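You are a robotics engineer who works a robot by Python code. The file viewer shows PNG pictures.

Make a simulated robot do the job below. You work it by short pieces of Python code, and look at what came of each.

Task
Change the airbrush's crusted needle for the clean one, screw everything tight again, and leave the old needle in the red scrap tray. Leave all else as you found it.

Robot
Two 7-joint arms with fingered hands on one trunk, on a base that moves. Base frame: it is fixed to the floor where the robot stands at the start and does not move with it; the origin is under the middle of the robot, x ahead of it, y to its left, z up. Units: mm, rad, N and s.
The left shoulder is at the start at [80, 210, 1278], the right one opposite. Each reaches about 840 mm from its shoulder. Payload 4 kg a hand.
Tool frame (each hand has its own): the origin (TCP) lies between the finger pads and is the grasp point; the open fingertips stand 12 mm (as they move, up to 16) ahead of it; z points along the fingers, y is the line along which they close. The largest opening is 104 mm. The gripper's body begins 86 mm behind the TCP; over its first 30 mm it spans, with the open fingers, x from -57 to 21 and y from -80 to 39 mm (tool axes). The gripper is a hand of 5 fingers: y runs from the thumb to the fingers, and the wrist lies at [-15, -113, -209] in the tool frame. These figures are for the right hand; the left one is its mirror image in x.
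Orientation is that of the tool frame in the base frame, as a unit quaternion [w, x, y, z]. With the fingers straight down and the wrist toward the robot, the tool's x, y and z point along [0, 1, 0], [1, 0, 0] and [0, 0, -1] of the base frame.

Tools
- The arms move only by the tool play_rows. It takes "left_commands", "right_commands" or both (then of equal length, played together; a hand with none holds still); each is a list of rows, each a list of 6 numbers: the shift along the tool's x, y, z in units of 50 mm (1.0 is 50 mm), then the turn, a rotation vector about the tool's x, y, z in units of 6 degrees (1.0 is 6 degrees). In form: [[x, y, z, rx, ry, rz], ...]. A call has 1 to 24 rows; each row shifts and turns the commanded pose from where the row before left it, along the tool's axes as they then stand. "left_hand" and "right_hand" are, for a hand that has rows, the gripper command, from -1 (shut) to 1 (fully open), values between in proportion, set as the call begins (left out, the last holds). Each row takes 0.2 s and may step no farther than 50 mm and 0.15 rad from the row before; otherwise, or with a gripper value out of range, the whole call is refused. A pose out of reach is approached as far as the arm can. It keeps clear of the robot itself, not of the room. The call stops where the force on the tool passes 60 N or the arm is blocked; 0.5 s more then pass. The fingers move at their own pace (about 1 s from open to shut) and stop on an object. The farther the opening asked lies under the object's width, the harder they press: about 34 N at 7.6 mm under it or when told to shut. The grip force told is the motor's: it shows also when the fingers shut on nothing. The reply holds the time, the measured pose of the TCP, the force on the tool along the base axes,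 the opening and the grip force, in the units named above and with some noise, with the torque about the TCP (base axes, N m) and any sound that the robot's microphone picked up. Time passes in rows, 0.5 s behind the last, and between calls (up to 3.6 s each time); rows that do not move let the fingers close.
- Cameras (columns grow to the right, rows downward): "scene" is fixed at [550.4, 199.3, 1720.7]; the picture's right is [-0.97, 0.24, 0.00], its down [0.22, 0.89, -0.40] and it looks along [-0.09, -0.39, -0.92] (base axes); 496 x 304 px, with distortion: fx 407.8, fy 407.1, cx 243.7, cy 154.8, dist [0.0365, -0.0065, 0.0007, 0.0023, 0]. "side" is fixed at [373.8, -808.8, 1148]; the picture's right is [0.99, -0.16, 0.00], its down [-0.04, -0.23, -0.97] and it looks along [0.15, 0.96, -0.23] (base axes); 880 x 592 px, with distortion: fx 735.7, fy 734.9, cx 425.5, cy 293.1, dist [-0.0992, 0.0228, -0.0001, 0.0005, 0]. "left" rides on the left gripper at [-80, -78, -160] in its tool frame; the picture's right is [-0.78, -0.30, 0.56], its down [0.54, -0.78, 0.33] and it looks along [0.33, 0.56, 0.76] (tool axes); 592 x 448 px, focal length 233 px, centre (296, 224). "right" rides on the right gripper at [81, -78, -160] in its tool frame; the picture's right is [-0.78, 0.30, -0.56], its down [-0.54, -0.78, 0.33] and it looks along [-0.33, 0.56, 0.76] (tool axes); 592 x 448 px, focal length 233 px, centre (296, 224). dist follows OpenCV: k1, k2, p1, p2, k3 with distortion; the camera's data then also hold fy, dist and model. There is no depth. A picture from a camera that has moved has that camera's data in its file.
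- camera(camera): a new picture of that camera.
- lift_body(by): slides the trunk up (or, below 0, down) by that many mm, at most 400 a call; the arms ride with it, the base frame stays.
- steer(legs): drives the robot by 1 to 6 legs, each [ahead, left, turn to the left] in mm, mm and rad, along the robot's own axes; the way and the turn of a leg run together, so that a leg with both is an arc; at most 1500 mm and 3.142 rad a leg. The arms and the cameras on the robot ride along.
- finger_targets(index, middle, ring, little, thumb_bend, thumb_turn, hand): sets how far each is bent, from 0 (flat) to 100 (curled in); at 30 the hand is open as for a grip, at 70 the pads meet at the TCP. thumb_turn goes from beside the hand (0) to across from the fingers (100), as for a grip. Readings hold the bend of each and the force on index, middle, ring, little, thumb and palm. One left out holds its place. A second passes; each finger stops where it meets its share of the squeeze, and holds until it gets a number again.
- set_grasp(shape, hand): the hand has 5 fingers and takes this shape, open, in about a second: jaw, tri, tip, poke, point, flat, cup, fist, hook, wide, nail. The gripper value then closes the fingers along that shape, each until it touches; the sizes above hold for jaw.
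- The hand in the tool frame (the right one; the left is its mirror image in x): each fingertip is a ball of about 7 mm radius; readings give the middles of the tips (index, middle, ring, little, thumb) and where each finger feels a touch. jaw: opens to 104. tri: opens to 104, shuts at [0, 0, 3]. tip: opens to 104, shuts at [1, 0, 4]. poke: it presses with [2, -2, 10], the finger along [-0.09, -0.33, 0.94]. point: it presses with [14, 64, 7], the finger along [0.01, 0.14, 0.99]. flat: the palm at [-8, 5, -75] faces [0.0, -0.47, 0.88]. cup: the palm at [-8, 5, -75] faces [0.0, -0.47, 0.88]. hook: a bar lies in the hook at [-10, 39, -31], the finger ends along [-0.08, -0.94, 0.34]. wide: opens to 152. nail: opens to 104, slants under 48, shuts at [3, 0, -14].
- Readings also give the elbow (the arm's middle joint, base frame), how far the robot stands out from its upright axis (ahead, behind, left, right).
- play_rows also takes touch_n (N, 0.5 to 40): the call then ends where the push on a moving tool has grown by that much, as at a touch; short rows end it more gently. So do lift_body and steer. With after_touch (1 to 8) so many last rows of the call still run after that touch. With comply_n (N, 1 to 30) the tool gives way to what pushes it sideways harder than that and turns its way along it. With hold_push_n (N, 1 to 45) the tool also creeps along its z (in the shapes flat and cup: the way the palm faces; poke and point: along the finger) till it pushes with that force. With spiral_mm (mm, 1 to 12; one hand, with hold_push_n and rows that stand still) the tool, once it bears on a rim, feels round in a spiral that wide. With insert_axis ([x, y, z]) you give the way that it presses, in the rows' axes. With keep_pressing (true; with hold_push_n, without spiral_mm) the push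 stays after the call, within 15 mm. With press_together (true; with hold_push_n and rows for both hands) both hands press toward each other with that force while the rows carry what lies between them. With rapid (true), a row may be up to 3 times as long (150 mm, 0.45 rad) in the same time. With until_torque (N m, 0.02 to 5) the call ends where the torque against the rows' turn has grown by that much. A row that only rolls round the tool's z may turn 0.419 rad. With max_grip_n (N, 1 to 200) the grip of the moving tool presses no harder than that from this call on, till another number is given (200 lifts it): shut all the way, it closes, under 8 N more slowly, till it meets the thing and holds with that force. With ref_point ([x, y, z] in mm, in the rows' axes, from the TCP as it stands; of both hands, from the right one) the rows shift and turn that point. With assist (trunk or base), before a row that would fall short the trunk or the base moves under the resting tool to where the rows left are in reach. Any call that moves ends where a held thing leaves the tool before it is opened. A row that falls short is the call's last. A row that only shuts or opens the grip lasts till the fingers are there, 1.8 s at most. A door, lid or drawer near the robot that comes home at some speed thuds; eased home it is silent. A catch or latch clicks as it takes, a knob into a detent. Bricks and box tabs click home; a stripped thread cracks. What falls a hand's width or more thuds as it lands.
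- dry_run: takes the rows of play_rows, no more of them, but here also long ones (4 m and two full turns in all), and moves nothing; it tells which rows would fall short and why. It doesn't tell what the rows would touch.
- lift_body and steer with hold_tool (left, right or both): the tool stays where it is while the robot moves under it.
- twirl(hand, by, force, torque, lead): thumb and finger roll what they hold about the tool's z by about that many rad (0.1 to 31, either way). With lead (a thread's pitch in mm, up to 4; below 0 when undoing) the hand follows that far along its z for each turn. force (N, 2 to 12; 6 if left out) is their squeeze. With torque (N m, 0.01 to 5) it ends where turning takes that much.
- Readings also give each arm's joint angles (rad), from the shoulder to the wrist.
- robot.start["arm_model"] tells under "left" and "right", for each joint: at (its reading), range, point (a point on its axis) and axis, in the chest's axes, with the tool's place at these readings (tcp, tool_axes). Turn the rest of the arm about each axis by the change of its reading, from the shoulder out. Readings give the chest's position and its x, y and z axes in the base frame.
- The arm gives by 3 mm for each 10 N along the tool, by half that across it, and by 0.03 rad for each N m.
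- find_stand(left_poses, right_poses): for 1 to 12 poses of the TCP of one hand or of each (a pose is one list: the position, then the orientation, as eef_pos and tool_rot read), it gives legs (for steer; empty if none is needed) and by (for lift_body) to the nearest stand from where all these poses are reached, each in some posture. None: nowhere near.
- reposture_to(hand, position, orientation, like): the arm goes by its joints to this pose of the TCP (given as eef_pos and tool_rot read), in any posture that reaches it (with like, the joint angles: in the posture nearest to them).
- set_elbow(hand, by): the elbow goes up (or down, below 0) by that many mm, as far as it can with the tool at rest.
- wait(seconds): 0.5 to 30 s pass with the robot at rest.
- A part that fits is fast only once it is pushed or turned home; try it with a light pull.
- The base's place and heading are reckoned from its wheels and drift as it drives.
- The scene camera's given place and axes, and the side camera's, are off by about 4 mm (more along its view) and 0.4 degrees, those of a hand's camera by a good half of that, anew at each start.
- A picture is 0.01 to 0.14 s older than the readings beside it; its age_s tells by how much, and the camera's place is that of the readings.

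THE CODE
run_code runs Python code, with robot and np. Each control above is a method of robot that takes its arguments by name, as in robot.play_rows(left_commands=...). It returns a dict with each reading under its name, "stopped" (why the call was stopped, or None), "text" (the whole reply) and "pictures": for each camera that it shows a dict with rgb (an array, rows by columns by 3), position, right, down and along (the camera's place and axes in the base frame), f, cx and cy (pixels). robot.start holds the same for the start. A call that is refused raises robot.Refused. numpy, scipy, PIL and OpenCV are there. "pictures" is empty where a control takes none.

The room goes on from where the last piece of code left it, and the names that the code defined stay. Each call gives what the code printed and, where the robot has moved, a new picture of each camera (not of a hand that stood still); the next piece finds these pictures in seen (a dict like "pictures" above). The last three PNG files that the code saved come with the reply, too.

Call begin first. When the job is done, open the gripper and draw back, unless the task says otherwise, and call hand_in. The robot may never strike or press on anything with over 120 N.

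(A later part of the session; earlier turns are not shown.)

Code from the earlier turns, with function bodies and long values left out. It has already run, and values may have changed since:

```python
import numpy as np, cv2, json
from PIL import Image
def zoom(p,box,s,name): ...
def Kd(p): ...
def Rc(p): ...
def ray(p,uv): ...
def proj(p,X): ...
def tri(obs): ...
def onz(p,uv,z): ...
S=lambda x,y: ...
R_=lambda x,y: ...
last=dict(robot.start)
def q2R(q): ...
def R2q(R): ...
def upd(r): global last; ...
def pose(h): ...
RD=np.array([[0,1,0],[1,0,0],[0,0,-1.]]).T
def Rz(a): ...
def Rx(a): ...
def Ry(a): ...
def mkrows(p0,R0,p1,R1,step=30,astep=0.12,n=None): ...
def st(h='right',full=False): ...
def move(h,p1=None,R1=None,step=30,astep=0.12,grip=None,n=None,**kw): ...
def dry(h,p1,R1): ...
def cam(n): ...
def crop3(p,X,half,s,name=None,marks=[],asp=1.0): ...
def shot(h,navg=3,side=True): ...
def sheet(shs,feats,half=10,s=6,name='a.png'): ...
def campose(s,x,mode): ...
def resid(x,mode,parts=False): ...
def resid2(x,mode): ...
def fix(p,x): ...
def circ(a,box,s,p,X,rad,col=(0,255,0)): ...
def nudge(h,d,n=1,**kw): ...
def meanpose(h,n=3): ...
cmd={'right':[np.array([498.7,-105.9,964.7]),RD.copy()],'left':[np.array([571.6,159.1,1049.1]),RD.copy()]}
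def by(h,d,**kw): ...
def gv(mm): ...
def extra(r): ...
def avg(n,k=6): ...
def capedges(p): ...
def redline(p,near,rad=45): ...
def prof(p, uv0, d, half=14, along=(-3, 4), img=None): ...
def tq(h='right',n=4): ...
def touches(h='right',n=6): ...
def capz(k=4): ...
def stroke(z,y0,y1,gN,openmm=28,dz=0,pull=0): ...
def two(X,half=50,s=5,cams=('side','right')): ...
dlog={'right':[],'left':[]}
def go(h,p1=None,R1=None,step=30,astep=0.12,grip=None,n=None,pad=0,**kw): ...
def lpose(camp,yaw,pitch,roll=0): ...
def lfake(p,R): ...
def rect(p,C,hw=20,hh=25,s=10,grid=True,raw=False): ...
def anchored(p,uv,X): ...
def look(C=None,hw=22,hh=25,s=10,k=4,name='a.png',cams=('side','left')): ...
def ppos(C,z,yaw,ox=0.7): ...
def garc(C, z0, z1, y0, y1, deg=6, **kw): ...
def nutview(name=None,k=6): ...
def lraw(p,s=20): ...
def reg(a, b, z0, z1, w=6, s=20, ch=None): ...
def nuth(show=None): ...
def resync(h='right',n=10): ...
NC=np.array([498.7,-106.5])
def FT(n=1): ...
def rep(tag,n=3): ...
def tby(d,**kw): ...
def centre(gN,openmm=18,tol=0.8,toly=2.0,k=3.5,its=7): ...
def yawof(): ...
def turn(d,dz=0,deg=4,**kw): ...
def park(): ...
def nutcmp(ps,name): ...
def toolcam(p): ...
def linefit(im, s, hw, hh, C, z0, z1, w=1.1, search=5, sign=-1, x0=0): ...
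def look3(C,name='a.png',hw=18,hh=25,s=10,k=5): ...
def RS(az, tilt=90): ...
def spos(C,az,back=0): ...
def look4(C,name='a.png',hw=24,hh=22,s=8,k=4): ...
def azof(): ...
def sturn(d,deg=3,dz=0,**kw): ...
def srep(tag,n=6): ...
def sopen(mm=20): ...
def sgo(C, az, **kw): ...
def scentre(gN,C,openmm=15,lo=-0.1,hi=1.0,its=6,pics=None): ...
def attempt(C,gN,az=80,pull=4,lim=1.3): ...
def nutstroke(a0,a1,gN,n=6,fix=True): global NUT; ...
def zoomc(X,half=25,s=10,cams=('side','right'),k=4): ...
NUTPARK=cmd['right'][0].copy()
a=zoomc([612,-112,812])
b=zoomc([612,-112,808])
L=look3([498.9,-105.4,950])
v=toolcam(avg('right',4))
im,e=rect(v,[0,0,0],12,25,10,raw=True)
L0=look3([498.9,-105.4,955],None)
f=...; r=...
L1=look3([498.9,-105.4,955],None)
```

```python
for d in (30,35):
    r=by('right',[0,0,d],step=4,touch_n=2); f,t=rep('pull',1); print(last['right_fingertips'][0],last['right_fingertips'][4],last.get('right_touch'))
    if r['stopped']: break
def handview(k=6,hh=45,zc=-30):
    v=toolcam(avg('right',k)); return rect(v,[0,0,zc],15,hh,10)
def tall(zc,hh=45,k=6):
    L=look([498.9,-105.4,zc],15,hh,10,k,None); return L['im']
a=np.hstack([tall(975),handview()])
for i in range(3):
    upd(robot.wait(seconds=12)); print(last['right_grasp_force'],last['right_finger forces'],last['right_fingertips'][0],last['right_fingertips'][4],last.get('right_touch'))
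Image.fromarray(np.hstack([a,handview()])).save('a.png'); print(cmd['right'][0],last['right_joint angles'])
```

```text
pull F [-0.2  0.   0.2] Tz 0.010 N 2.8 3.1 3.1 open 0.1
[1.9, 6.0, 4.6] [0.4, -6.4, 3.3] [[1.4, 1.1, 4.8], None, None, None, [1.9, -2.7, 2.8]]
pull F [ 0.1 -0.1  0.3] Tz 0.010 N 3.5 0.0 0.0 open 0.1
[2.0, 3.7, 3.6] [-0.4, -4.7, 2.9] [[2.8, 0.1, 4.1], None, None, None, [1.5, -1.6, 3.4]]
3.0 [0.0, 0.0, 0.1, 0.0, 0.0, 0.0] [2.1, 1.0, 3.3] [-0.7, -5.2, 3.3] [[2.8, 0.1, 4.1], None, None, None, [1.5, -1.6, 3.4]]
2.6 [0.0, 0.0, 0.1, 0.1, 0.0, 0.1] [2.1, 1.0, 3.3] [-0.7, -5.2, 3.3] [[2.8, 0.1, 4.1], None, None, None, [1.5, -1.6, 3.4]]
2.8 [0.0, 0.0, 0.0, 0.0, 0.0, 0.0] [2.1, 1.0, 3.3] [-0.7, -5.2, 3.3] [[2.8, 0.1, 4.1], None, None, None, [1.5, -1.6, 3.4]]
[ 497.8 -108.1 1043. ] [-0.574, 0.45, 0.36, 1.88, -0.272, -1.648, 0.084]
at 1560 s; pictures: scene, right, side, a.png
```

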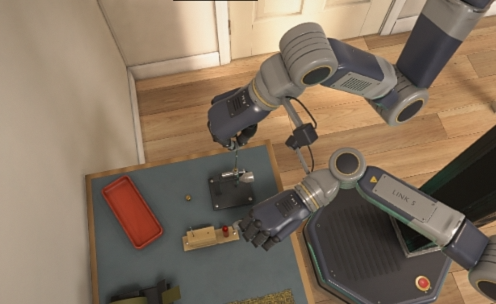

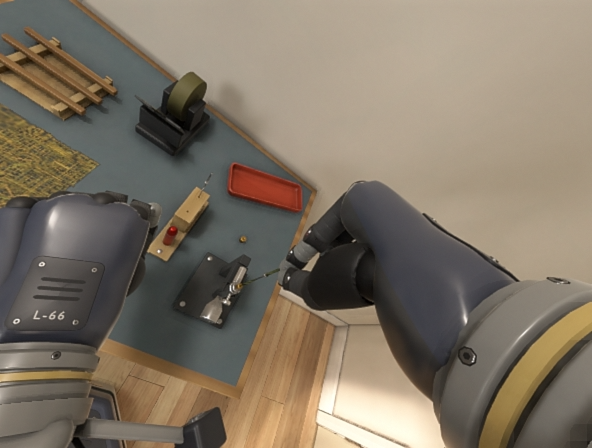

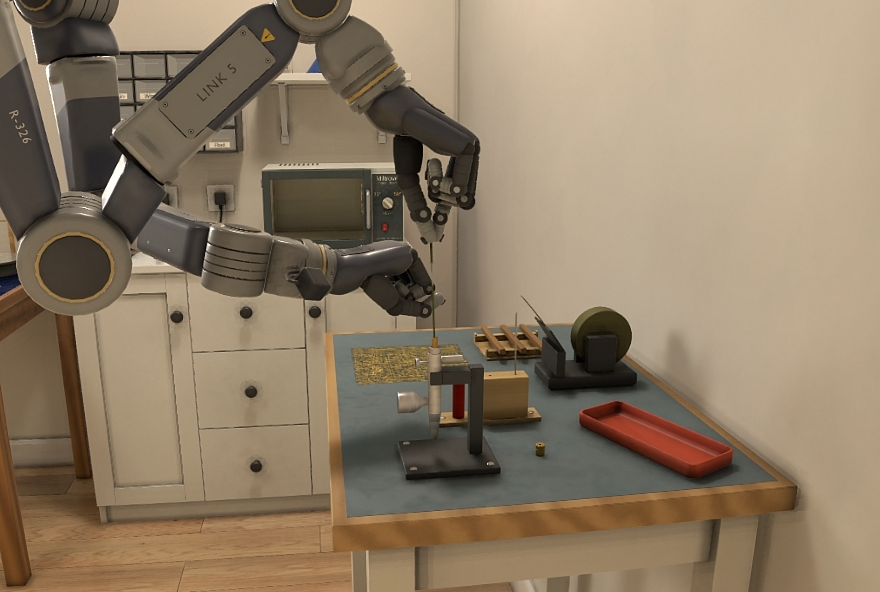

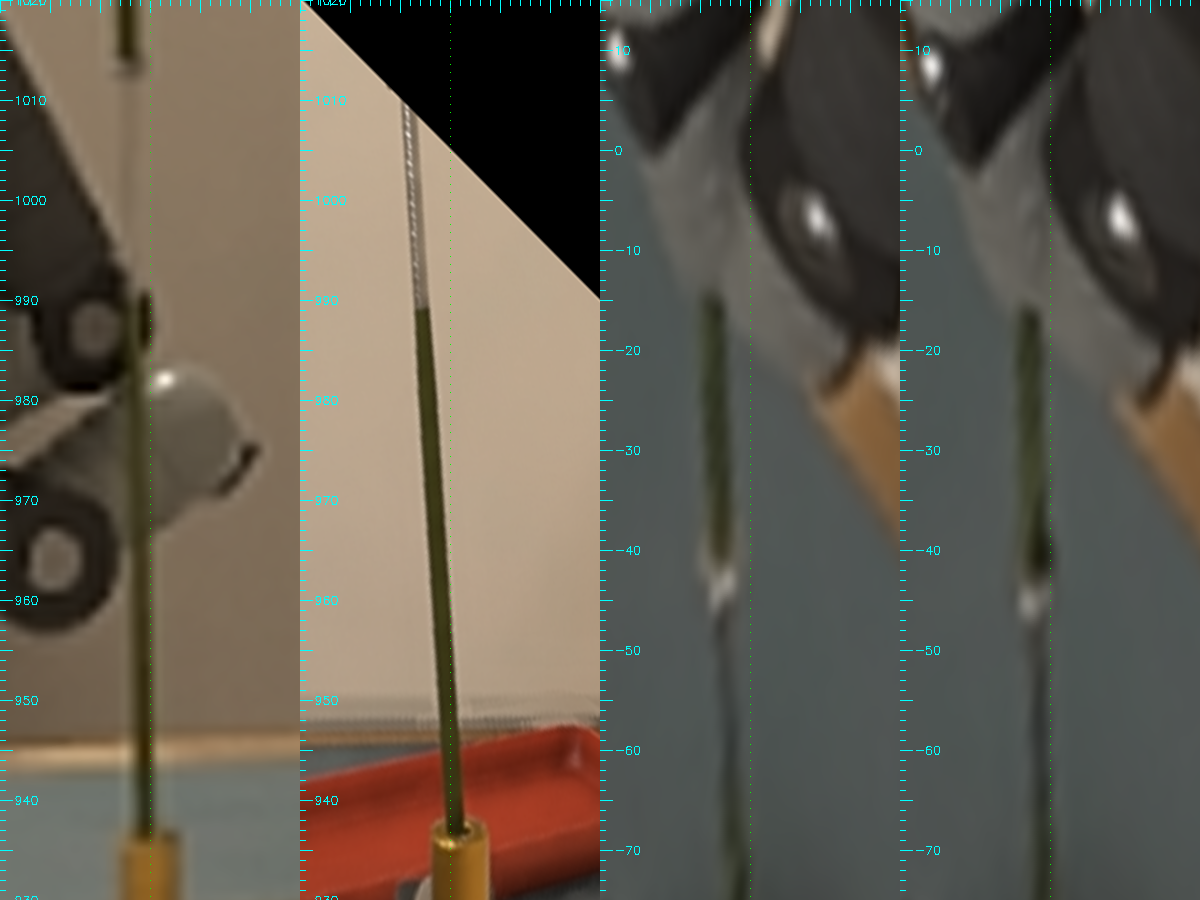

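```python
ims=[]
for d in ([0,-2,-10],[0,-1.2,-12],[0,-1.0,-20],[0,-0.6,-25]):
    r=by('right',d,step=3,touch_n=2); extra(r); print(last['right_contact_force'],last['right_finger forces'])
    ims.append(look([498.9,-105.4,980],15,55,8,3,None,cams=('left',))['im'])
    if r['stopped']: break
Image.fromarray(np.hstack(ims)).save('a.png')
```

```text
[0.6, 0.0, 0.2] [0.0, 0.0, 0.0, 0.0, 0.0, 0.0]

[-0.2, -0.2, 0.3] [0.0, 0.1, 0.0, 0.0, 0.1, 0.0]

[0.8, -1.2, -0.3] [0.0, 0.0, 0.1, 0.0, 0.0, 0.0]

[0.2, -1.2, 0.7] [0.1, 0.1, 0.0, 0.1, 0.1, 0.0]
at 1569 s; pictures: scene, right, side, a.png
```

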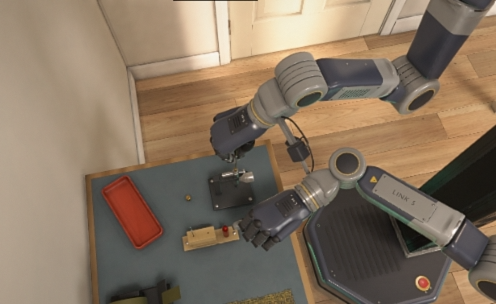

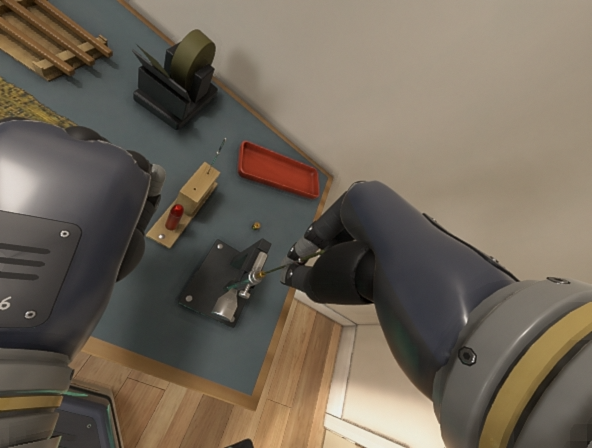

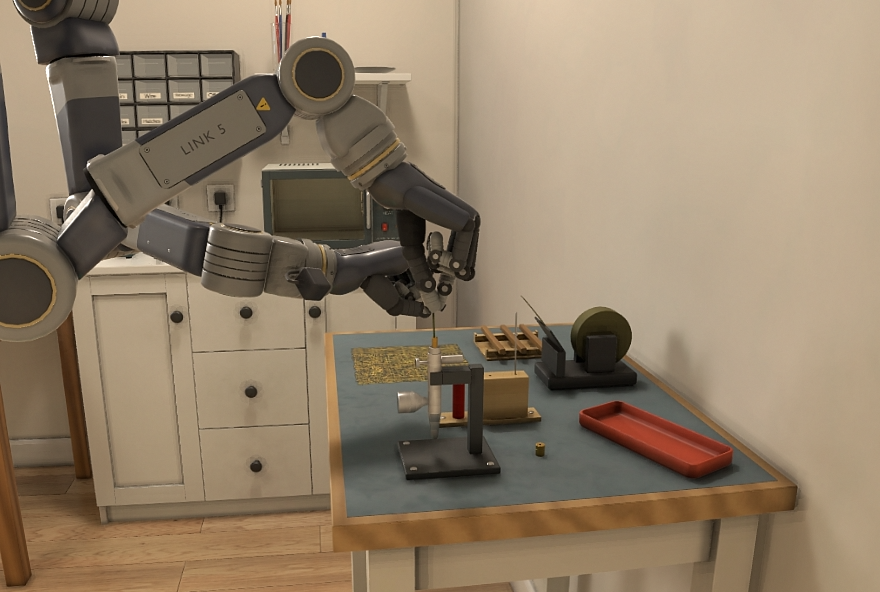

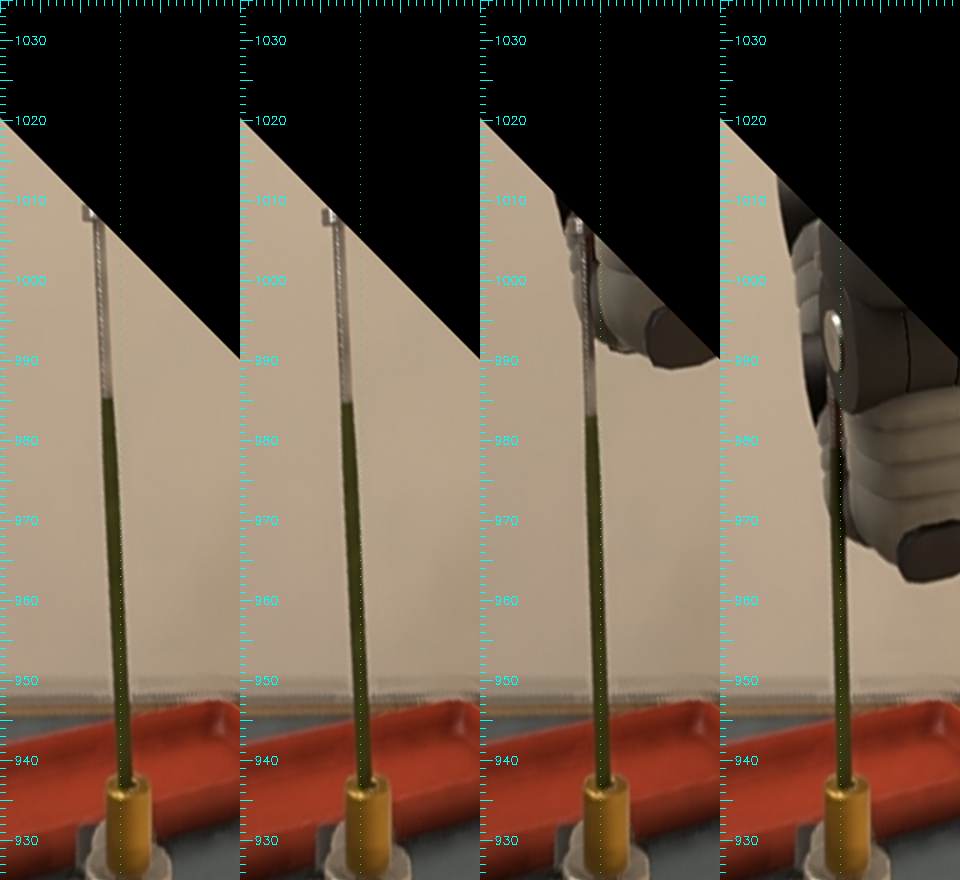

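```python
st('right',True); st('left',True); print(cmd)
from PIL import Image
for c in ['scene','side','right']:
    Image.fromarray(robot.camera(camera=c)['pictures'][c]['rgb']).save(c+'_now.png')
```

```text
right t 1567.7 p [ 499.3 -112.9  975. ] zax [ 0.  0. -1.] yax [ 1.    -0.001  0.   ] F [0.2, -1.2, 0.7] T [0.0, 0.02, 0.0] open 0.1 grip 3.8 stop None
  tips [[2.1, 2.1, 4.2], [-8.1, -3.4, -52.8], [-25.0, -5.6, -61.2], [-36.7, -7.1, -66.5], [-2.5, -4.0, 2.6]] ff [0.1, 0.1, 0.0, 0.1, 0.1, 0.0] bend [71.0, 98.0, 99.0, 100.0, 70.0, 100.0] j [-0.581, 0.286, 0.374, 1.801, -0.218, -1.426, 0.148]
left t 1567.7 p [515.1  30.9 920.4] zax [ 0.603  0.222 -0.766] yax [0.72  0.261 0.643] F [0.2, -0.6, 0.5] T [0.02, -0.02, -0.02] open 96.2 grip 0.0 stop None
  tips [[-6.8, -5.4, -57.9], [9.3, -7.1, -58.7], [25.1, -10.3, -61.9], [37.0, -10.1, -66.6], [-20.1, 18.3, -18.9]] ff [0.0, 0.0, 0.1, 0.0, 0.0, 0.0] bend [100.0, 100.0, 100.0, 100.0, 85.0, 85.0] j [-0.457, 0.164, -0.445, 1.318, -1.297, -1.225, 1.599]
{'right': [array([ 497.8, -112.9,  976. ]), array([[ 0.,  1.,  0.],
       [ 1.,  0.,  0.],
       [ 0.,  0., -1.]])], 'left': [array([515.3,  31.5, 921. ]), array([[-0.34317533,  0.72017689,  0.60297259],
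       [ 0.93926772,  0.26133664,  0.22243947],
       [ 0.00261693,  0.64268843, -0.76612319]])]}
at 1572 s; pictures: scene_now.png, side_now.png, right_now.png
```

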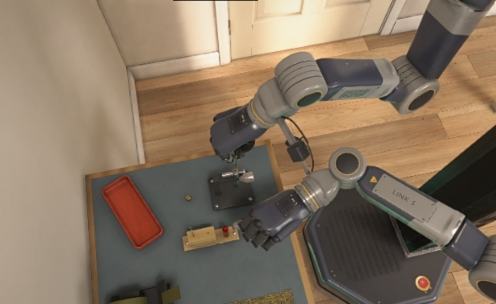

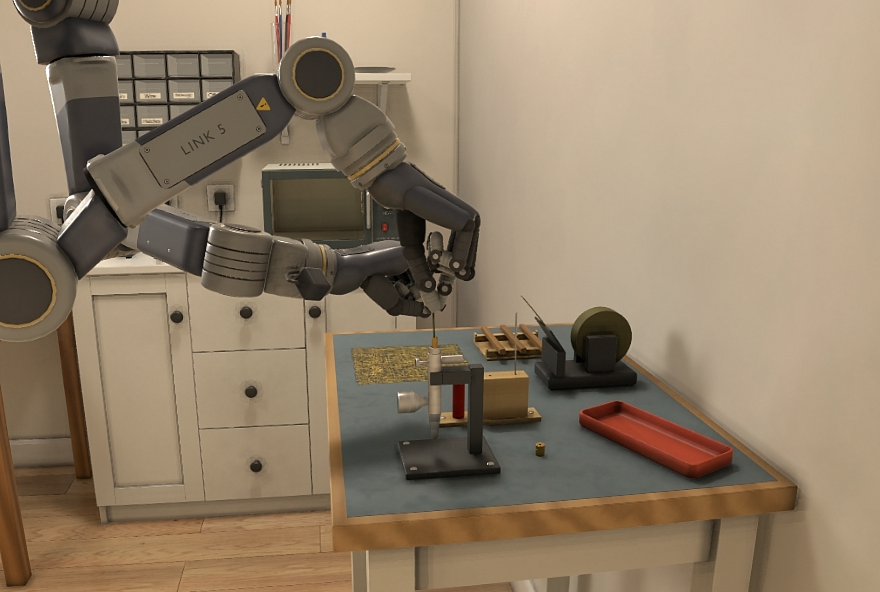

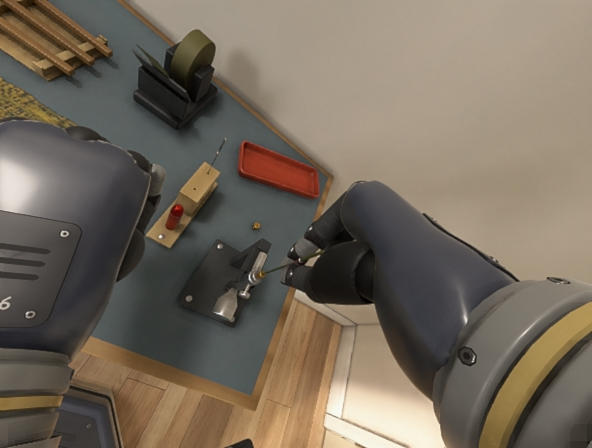

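```python
r=by('right',[0,-12,0],step=3)
st()
r=by('right',[0,-25,0],step=8)
st()
im=tall(985,hh=60,k=4)
Image.fromarray(im).save('a.png')
```

```text
right t 1575.1 p [ 497.8 -126.   975.8] zax [ 0.  0. -1.] yax [ 1.    -0.001  0.   ] F [-0.5, -0.3, 0.5] T [0.01, -0.04, 0.02] open 0.1 grip 4.2 stop None
right t 1576.4 p [ 498.  -150.4  974.9] zax [ 0.     0.003 -1.   ] yax [ 1.    -0.001 -0.   ] F [-0.5, -0.4, -0.6] T [-0.04, -0.02, 0.0] open 0.1 grip 3.9 stop None
at 1576 s; pictures: scene, right, side, a.png
```

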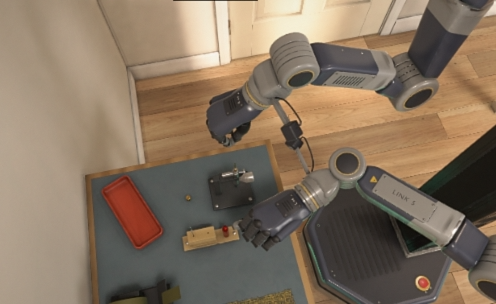

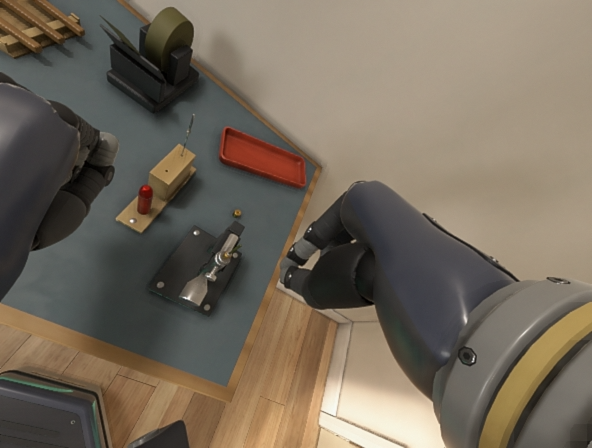

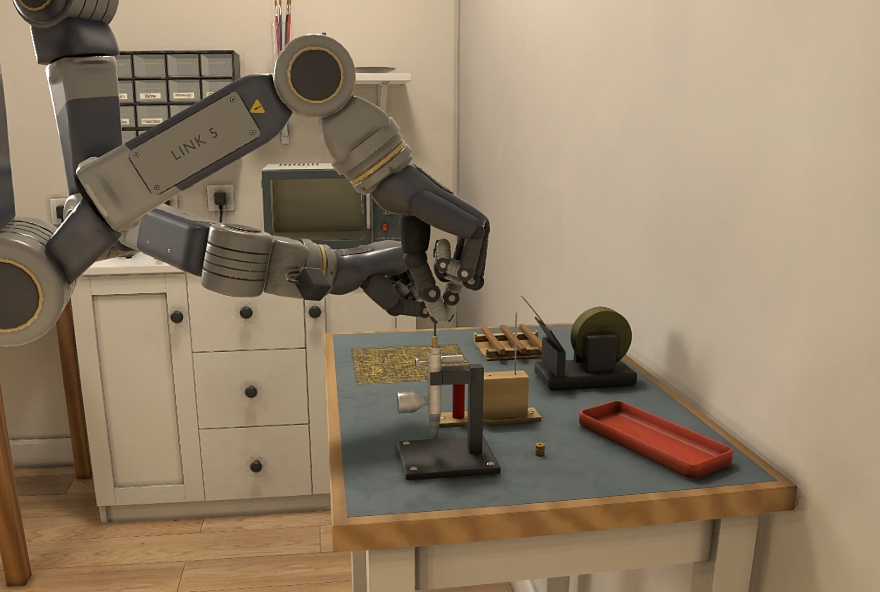

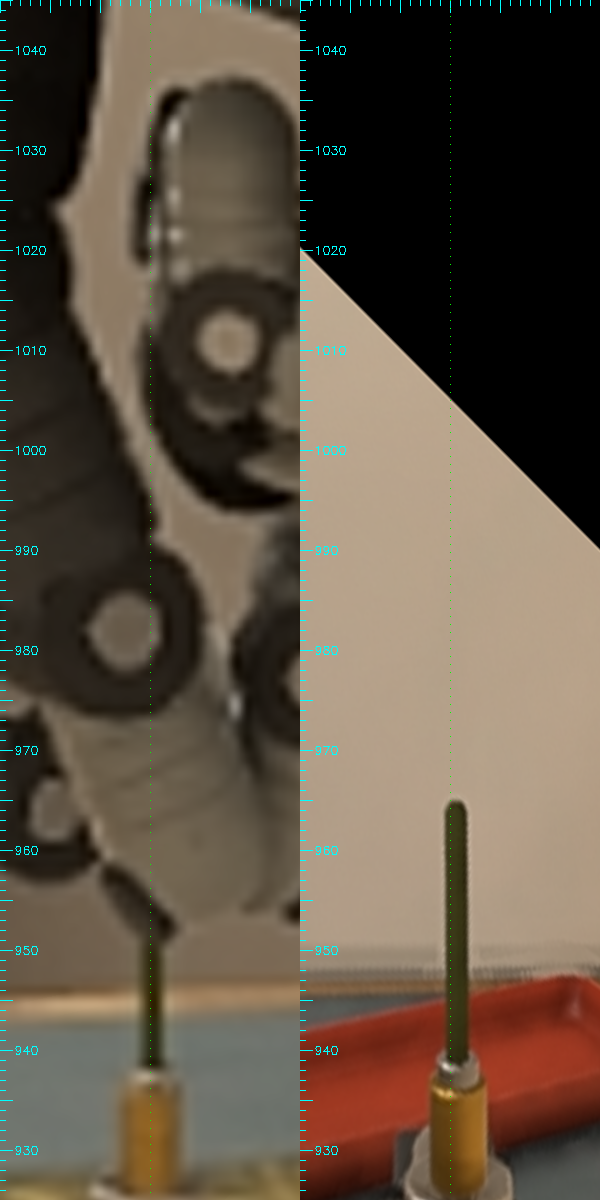

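```python
print(r['text'][-300:])
r=by('right',[0,-40,30],step=15)
ims=[]
for sh in ['tri','nail','jaw','tip']:
    upd(robot.set_grasp(shape=sh,hand='right'))
    go('right',grip=gv(12),n=6,max_grip_n=4)
    print(sh,'12:',last['right_opening'],last['right_fingertips'],last['right_bend'])
    go('right',grip=gv(2.2),n=6,max_grip_n=4)
    print(sh,'2.2:',last['right_opening'],last['right_fingertips'],last['right_bend'],last['right_grasp_force'])
    ims.append(two(cmd['right'][0]+[0,0,15],45,4))
    go('right',grip=-1,n=6,max_grip_n=4)
    print(sh,'shut:',last['right_opening'],last['right_fingertips'],last['right_bend'],last['right_grasp_force'],last['right_finger forces'])
Image.fromarray(np.vstack([np.hstack(ims[:2]),np.hstack(ims[2:])])).save('a.png')
```

```text
t joints allow a turn about the tool's z of: [3.142, -3.665]
trunk travel left (down, up): [-694.0, 146.0]
robot x, y, heading: [1.7, -0.9, 0.004]
stands out: [541.0, 270.0, 296.0, 298.0]
chest position: [3.2, 0.0, 1318.9]
chest axes: [[1.0, 0.0, -0.0019], [0.0, 1.0, 0.0003], [0.0019, -0.0003, 1.0]]
tri 12: 11.2 [[9.0, 13.1, 4.4], [-8.9, 13.0, 3.5], [-25.1, -6.6, -55.3], [-36.8, -8.3, -62.2], [0.4, -13.4, 3.9]] [65.0, 65.0, 95.0, 96.0, 65.0, 100.0]
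tri 2.2: 1.3 [[9.5, 8.5, 3.8], [-9.0, 7.3, 4.3], [-25.1, -6.6, -55.3], [-36.1, -8.6, -61.6], [0.1, -8.7, 3.0]] [68.0, 69.0, 95.0, 96.0, 69.0, 100.0] 0.0
tri shut: 0.0 [[8.0, 3.9, 4.3], [-8.9, 5.1, 3.7], [-25.0, -6.2, -62.0], [-35.8, -6.8, -67.2], [-0.3, -5.3, 2.9]] [70.0, 71.0, 100.0, 100.0, 70.0, 100.0] 4.3 [0.0, 0.0, 0.1, 0.1, 0.0, 0.0]
nail 12: 12.1 [[2.8, 13.1, -13.9], [-8.8, -3.8, -47.2], [-25.2, -6.4, -55.3], [-36.2, -8.0, -62.1], [1.7, -13.7, -14.6]] [73.0, 93.0, 95.0, 96.0, 50.0, 100.0]
nail 2.2: 3.2 [[3.4, 9.2, -14.0], [-8.8, -3.8, -47.2], [-25.2, -6.4, -55.3], [-36.9, -7.7, -61.5], [2.3, -10.8, -15.0]] [75.0, 93.0, 95.0, 96.0, 50.0, 100.0] 0.0
nail shut: 0.0 [[3.5, 5.5, -12.9], [-8.1, -3.7, -55.8], [-25.5, -5.8, -61.5], [-37.0, -6.2, -68.2], [2.2, -6.2, -15.1]] [76.0, 98.0, 100.0, 100.0, 52.0, 100.0] 4.4 [0.1, 0.1, 0.1, 0.0, 0.1, 0.0]
jaw 12: 13.1 [[5.8, 12.6, 4.5], [-10.7, 12.5, 3.8], [-26.1, 14.1, 1.0], [-43.2, 15.8, -12.5], [0.6, -13.4, 2.8]] [66.0, 65.0, 65.0, 65.0, 65.0, 100.0]
jaw 2.2: 3.0 [[6.0, 8.2, 4.4], [-11.6, 9.2, 4.1], [-27.3, 8.9, 0.9], [-43.0, 11.6, -11.6], [0.3, -8.7, 2.9]] [68.0, 69.0, 69.0, 69.0, 68.0, 100.0] 0.1
jaw shut: 0.2 [[6.5, 5.0, 3.8], [-11.0, 3.0, 2.5], [-27.4, 4.1, 0.3], [-43.2, 6.1, -12.4], [0.2, -4.8, 1.8]] [70.0, 71.0, 71.0, 71.0, 70.0, 100.0] 3.8 [0.0, 0.1, 0.0, 0.0, 0.1, 0.0]
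tip 12: 13.1 [[0.6, 12.0, 3.3], [-9.6, -4.3, -46.2], [-23.9, -7.2, -54.7], [-36.3, -7.9, -62.2], [-0.7, -13.4, 3.0]] [66.0, 93.0, 95.0, 96.0, 65.0, 100.0]
tip 2.2: 1.6 [[1.2, 7.4, 3.7], [-9.6, -4.3, -46.2], [-23.9, -6.5, -56.1], [-36.6, -8.4, -60.8], [-0.3, -8.5, 3.2]] [68.0, 93.0, 95.0, 96.0, 69.0, 100.0] 0.0
tip shut: 0.2 [[2.1, 3.9, 4.1], [-9.0, -4.3, -54.7], [-25.0, -6.1, -60.4], [-36.3, -7.3, -67.3], [0.0, -6.9, 2.3]] [68.0, 98.0, 99.0, 100.0, 70.0, 100.0] 4.0 [0.0, 0.0, 0.0, 0.1, 0.1, 0.1]
at 1608 s; pictures: scene, right, side, a.png
```

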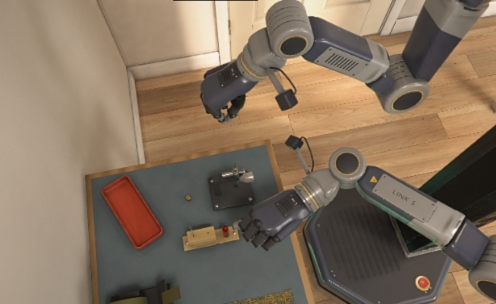

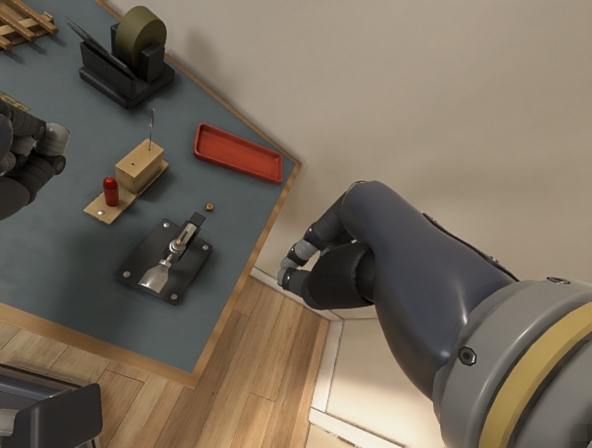

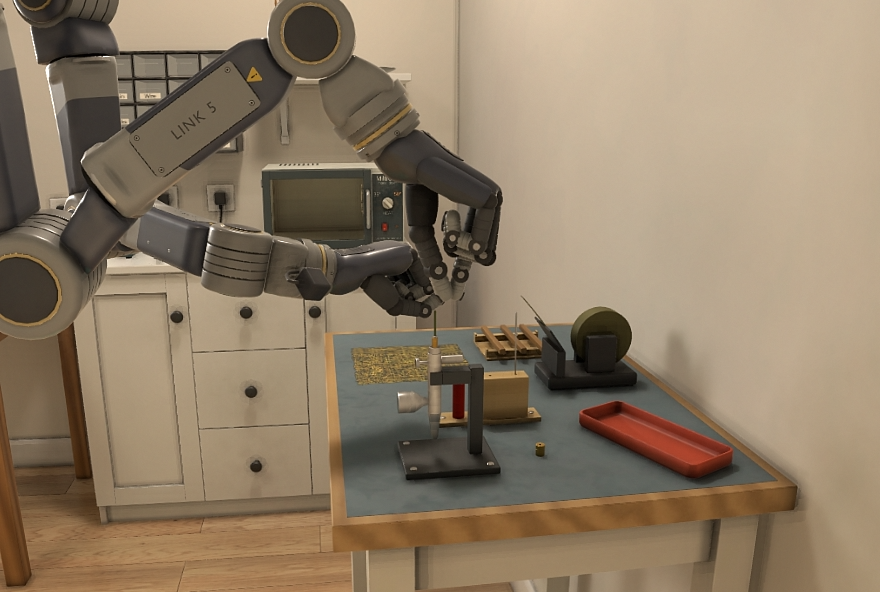

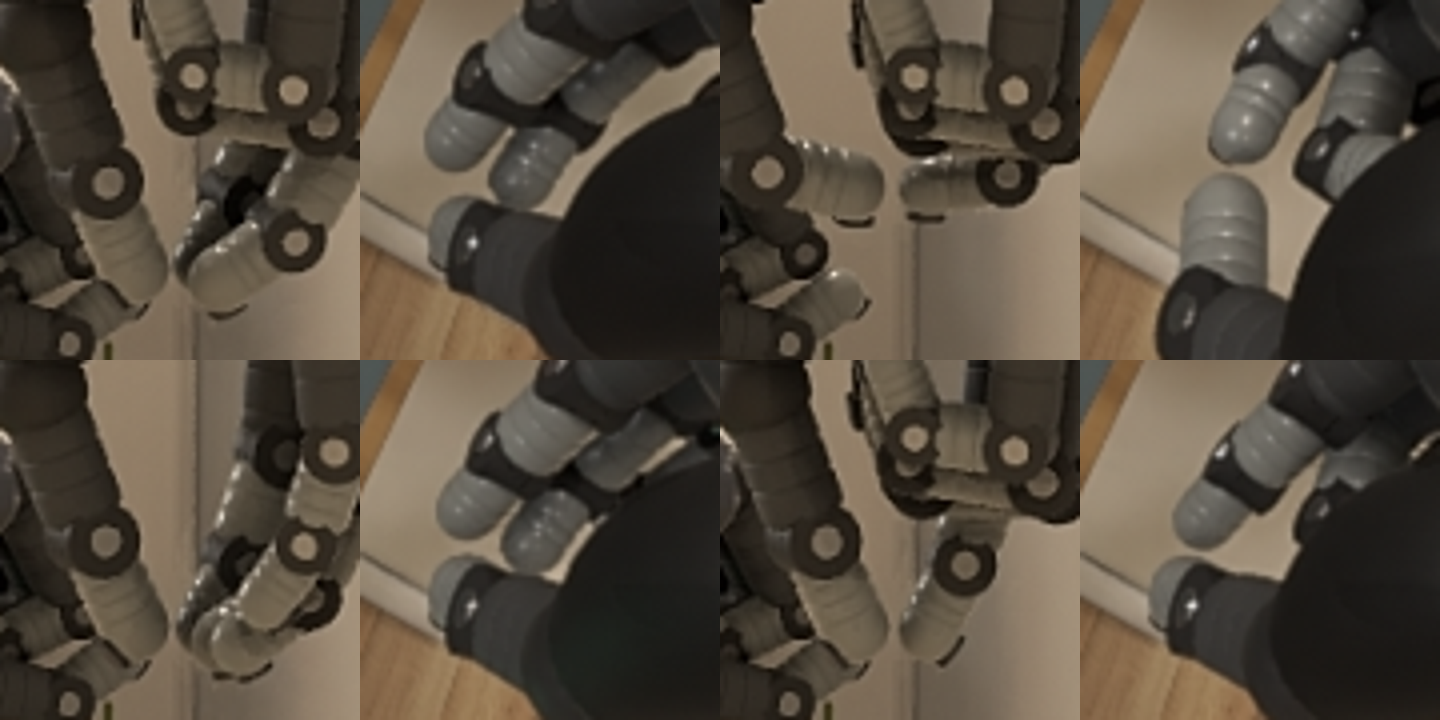

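```python
go('right',grip=gv(14),n=4)
go('right',[497.8,-107.2,1000],step=20)
go('right',[497.8,-107.2,975],step=10)
st(); print(np.round(dlog['right'][-6:],1))
go('right',[497.8,-107.2,958],step=5)
st()
def efit(k=4,z0=-24,z1=-13,w=1.1,save=None):
    v=toolcam(avg('right',k)); im,e=rect(v,[0,0,-20],15,30,10,raw=True)
    if save: Image.fromarray(rect(v,[0,0,-20],15,30,10)).save(save)
    return linefit(im,10,15,30,[0,0,-20],z0,z1,w=w)
L=look3([498.9,-105.4,955])
print(efit(z0=-17,z1=-10))
```

```text
right t 1614.2 p [ 498.2 -106.8  974. ] zax [ 0.  0. -1.] yax [ 1.    -0.001  0.   ] F [-0.6, -0.1, 1.0] T [-0.02, 0.03, 0.06] open 12.4 grip 0.1 stop None
[[ 0.8 -0.1 -0.4]
 [ 0.8 -0.1 -0.4]
 [ 0.8 -0.1 -0.4]
 [ 0.8 -0.1 -0.4]
 [ 0.7  1.  -2.1]
 [ 0.4  0.4 -1. ]]
right t 1615.4 p [ 499.8 -106.8  955.9] zax [ 0.     0.003 -1.   ] yax [ 1.    -0.001 -0.   ] F [0.3, -0.5, 0.5] T [0.02, 0.02, 0.01] open 12.4 grip 0.1 stop None
(np.float64(0.87), np.float64(0.0571), np.float64(0.07), 8)
at 1615 s; pictures: scene, right, side, a.png
```

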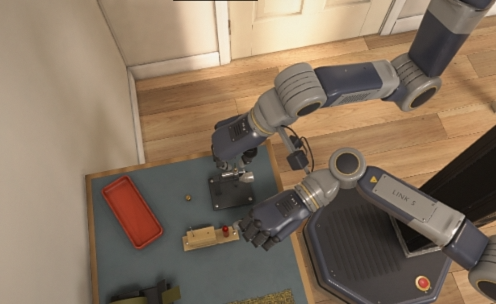

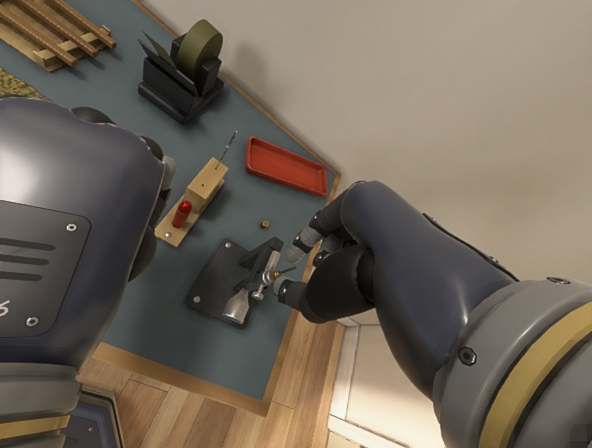

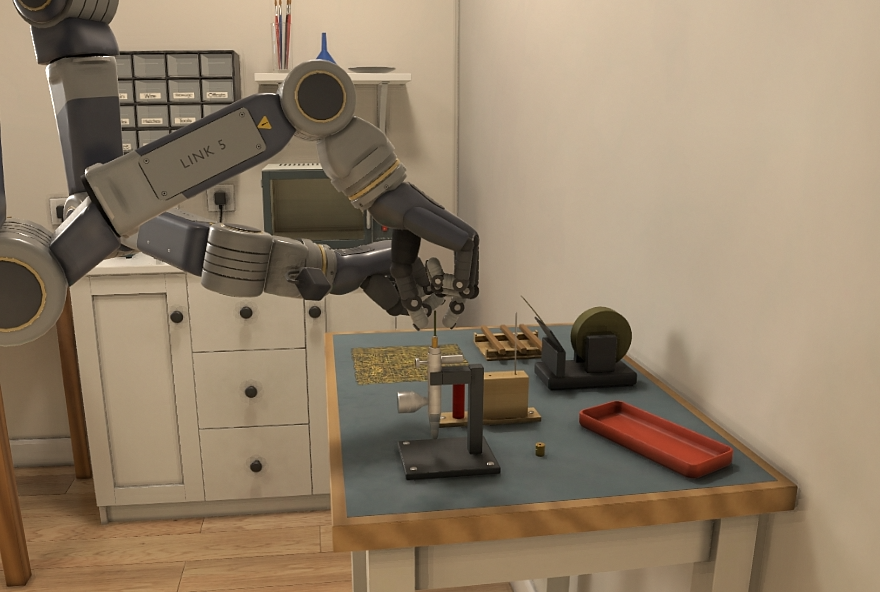

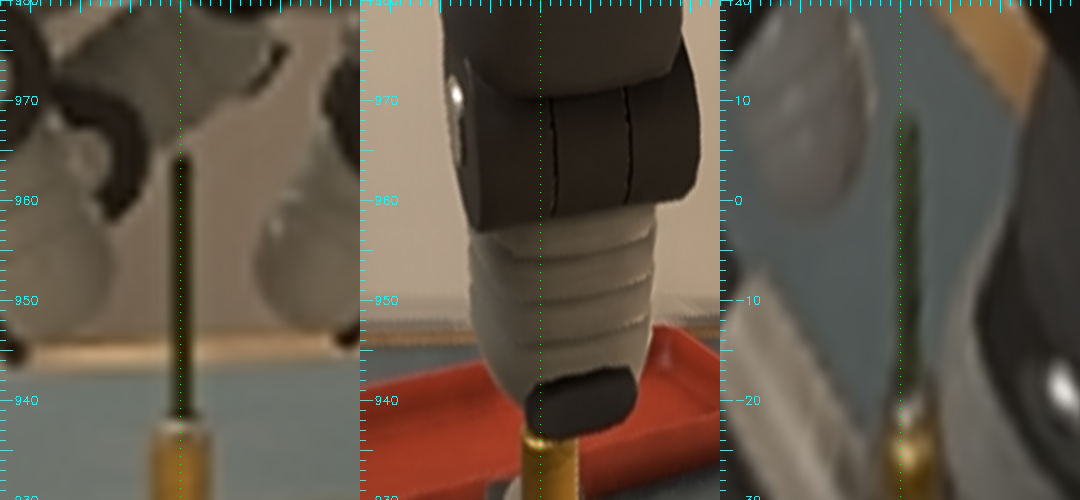

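```python
by('right',[0,-0.6,0],n=1)
print('open e',efit(z0=-14,z1=4))
t0=last['time']
r=go('right',grip=-1,n=10,max_grip_n=1); st(full=True); print('t',last['time']-t0, r.get('right_touch'))
ims=[handview(4,35,-25)]
print('e',efit(z0=-17,z1=-12))
for dz in [20,20,20]:
    r=by('right',[0,0,dz],step=10); print(round(last['time']-t0,1),last['right_opening'],last['right_grasp_force'],last['right_fingertips'][0],last['right_fingertips'][4],'e',efit(z0=-17,z1=-12),efit(z0=-40,z1=-26,w=0.8))
    ims.append(handview(4,35,-25))
for i in range(4):
    r=upd(robot.wait(seconds=3)); print(round(last['time']-t0,1),last['right_opening'],last['right_grasp_force'],last['right_fingertips'][0],last['right_fingertips'][4],'e',efit(z0=-17,z1=-12),efit(z0=-40,z1=-26,w=0.8))
    if i%2: ims.append(handview(4,35,-25))
Image.fromarray(np.hstack(ims)).save('a.png')
Image.fromarray(tall(980,hh=55,k=4)).save('b.png')
```

```text
open e (np.float64(0.28), np.float64(-0.0146), np.float64(0.13), 19)
right t 1618.6 p [ 499.3 -107.5  956.7] zax [ 0.  0. -1.] yax [ 1.    -0.001  0.   ] F [-0.1, 0.5, 0.7] T [0.0, 0.0, 0.0] open 0.0 grip 1.2 stop None
  tips [[0.9, 7.0, 4.3], [-7.8, -3.0, -49.6], [-24.5, -7.0, -56.9], [-35.9, -8.0, -62.7], [0.7, -9.4, 3.3]] ff [1.2, 0.0, 0.0, 0.0, 1.0, 0.0] bend [69.0, 94.0, 96.0, 97.0, 70.0, 100.0] j [-0.572, 0.253, 0.342, 1.765, -0.216, -1.365, 0.187]
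t 2.699999999999818 [[1.4, -0.2, 4.2], None, None, None, [1.1, -1.8, 3.0]]
e (np.float64(4.96), np.float64(-0.09), np.float64(0.08), 4)
3.4 0.0 1.2 [0.9, 7.0, 4.3] [0.7, -9.4, 3.3] e (np.float64(4.94), np.float64(-0.21), np.float64(0.08), 4) (np.float64(0.71), np.float64(-0.0022), np.float64(0.43), 14)
4.1 0.0 1.0 [0.9, 7.0, 4.3] [0.7, -9.4, 3.3] e (np.float64(4.94), np.float64(-0.21), np.float64(0.08), 4) (np.float64(0.8), np.float64(-0.0154), np.float64(0.11), 15)
4.9 0.0 0.7 [0.9, 7.0, 4.3] [0.7, -9.4, 3.3] e (np.float64(4.94), np.float64(-0.24), np.float64(0.1), 4) (np.float64(0.82), np.float64(0.0114), np.float64(0.08), 15)
7.9 0.0 1.0 [0.9, 7.0, 4.3] [0.7, -9.4, 3.3] e (np.float64(4.94), np.float64(-0.21), np.float64(0.08), 4) (np.float64(0.69), np.float64(-0.0114), np.float64(0.05), 15)
10.9 0.0 1.2 [0.9, 7.0, 4.3] [0.7, -9.4, 3.3] e (np.float64(4.94), np.float64(-0.21), np.float64(0.08), 4) (np.float64(0.69), np.float64(-0.0114), np.float64(0.05), 15)
13.9 0.0 0.8 [0.9, 7.0, 4.3] [0.7, -9.4, 3.3] e (np.float64(4.94), np.float64(-0.21), np.float64(0.08), 4) (np.float64(0.68), np.float64(-0.0075), np.float64(0.06), 15)
16.9 0.0 0.4 [0.9, 7.0, 4.3] [0.7, -9.4, 3.3] e (np.float64(4.94), np.float64(-0.21), np.float64(0.08), 4) (np.float64(0.68), np.float64(-0.0093), np.float64(0.06), 15)
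at 1633 s; pictures: scene, right, side, a.png, b.png
```

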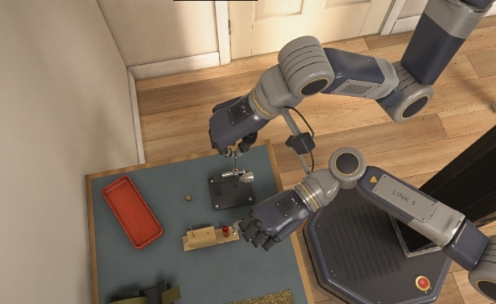

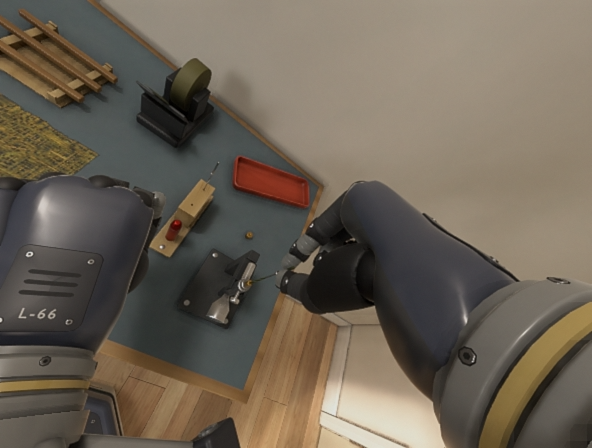

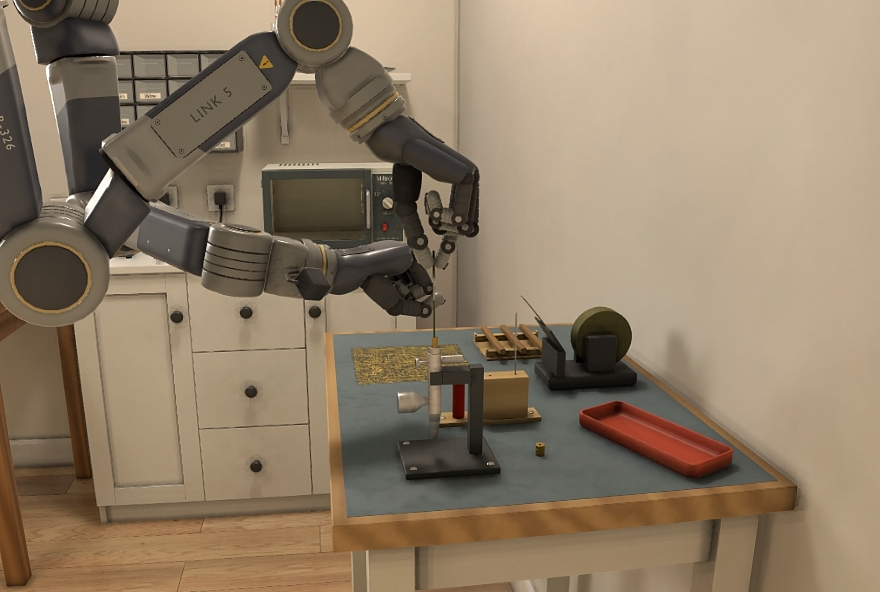

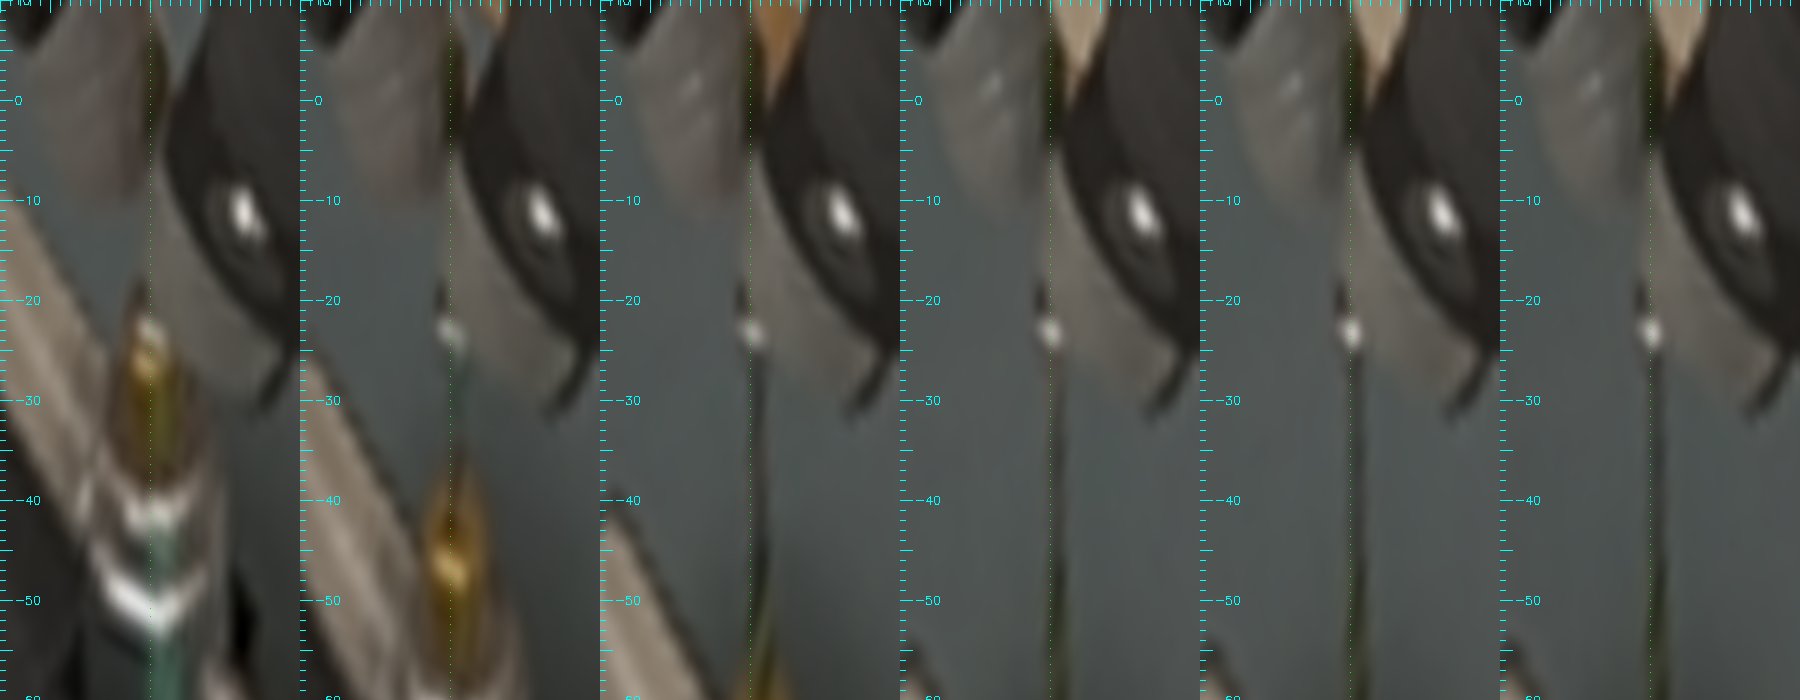

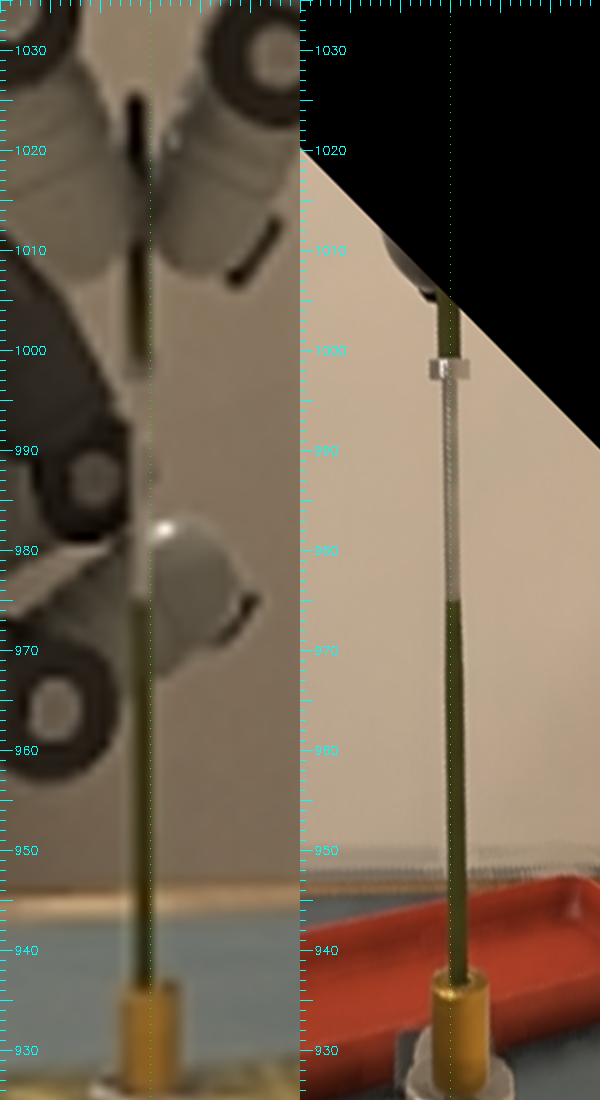

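```python
def hraw(k=6):
    v=toolcam(avg('right',k)); return rect(v,[0,0,-25],15,35,10,raw=True)[0]
def blob(im):
    g=im.mean(2)[300:370,120:180]; w=np.clip(g-0.5*(g.max()+np.median(g)),0,None); yy,xx=np.mgrid[300:370,120:180]
    return round(((xx*w).sum()/w.sum()+.5)/10-15,2), round(10-((yy*w).sum()/w.sum()+.5)/10,2)
ims=[]
for i in range(8):
    im=hraw(); print(round(last['time']-t0,1),last['right_fingertips'][0],last['right_fingertips'][4],blob(im),linefit(im,10,15,35,[0,0,-25],-42,-28,w=0.8),last.get('right_touch'))
    if i%2==0 or i==7: ims.append(np.clip(im,0,255).astype(np.uint8))
    if abs(blob(im)[0])>1.0: break
    if i<7: r=upd(robot.wait(seconds=4))
Image.fromarray(np.hstack(ims)).save('a.png')
```

```text
16.9 [0.9, 7.0, 4.3] [0.7, -9.4, 3.3] (np.float64(0.24), np.float64(-23.26)) (np.float64(0.7), np.float64(-0.0107), np.float64(0.04), 15) [[1.2, -0.1, 3.5], None, None, None, [0.4, -2.3, 2.9]]
20.9 [0.9, 7.0, 4.3] [0.7, -9.4, 3.3] (np.float64(0.23), np.float64(-23.25)) (np.float64(0.7), np.float64(-0.0121), np.float64(0.03), 15) [[0.6, -0.3, 3.5], None, None, None, [0.5, -1.9, 3.0]]
24.9 [0.9, 7.0, 4.3] [0.7, -9.4, 3.3] (np.float64(0.24), np.float64(-23.26)) (np.float64(0.7), np.float64(-0.0121), np.float64(0.03), 15) [[0.9, 0.0, 3.6], None, None, None, [1.1, -2.3, 2.9]]
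28.9 [0.9, 7.0, 4.3] [0.7, -9.4, 3.3] (np.float64(0.23), np.float64(-23.25)) (np.float64(0.7), np.float64(-0.0121), np.float64(0.03), 15) [[0.5, 0.2, 3.9], None, None, None, [1.2, -1.3, 2.6]]
32.9 [0.9, 7.0, 4.3] [0.7, -9.4, 3.3] (np.float64(0.24), np.float64(-23.26)) (np.float64(0.7), np.float64(-0.0121), np.float64(0.03), 15) [[0.9, 0.8, 3.6], None, None, None, [0.8, -2.0, 3.1]]
36.9 [0.9, 7.0, 4.3] [0.7, -9.4, 3.3] (np.float64(0.25), np.float64(-23.26)) (np.float64(0.71), np.float64(-0.0143), np.float64(0.04), 15) [[1.0, -0.5, 4.3], None, None, None, [1.1, -1.8, 3.0]]
40.9 [0.9, 7.0, 4.3] [0.7, -9.4, 3.3] (np.float64(0.24), np.float64(-23.25)) (np.float64(0.7), np.float64(-0.0121), np.float64(0.03), 15) [[0.6, 0.0, 3.7], None, None, None, [0.2, -2.3, 2.6]]
44.9 [0.9, 7.0, 4.3] [0.7, -9.4, 3.3] (np.float64(0.25), np.float64(-23.26)) (np.float64(0.7), np.float64(-0.0164), np.float64(0.04), 15) [[0.7, -0.4, 3.8], None, None, None, [1.0, -1.6, 2.8]]
at 1661 s; pictures: scene, side, a.png
```

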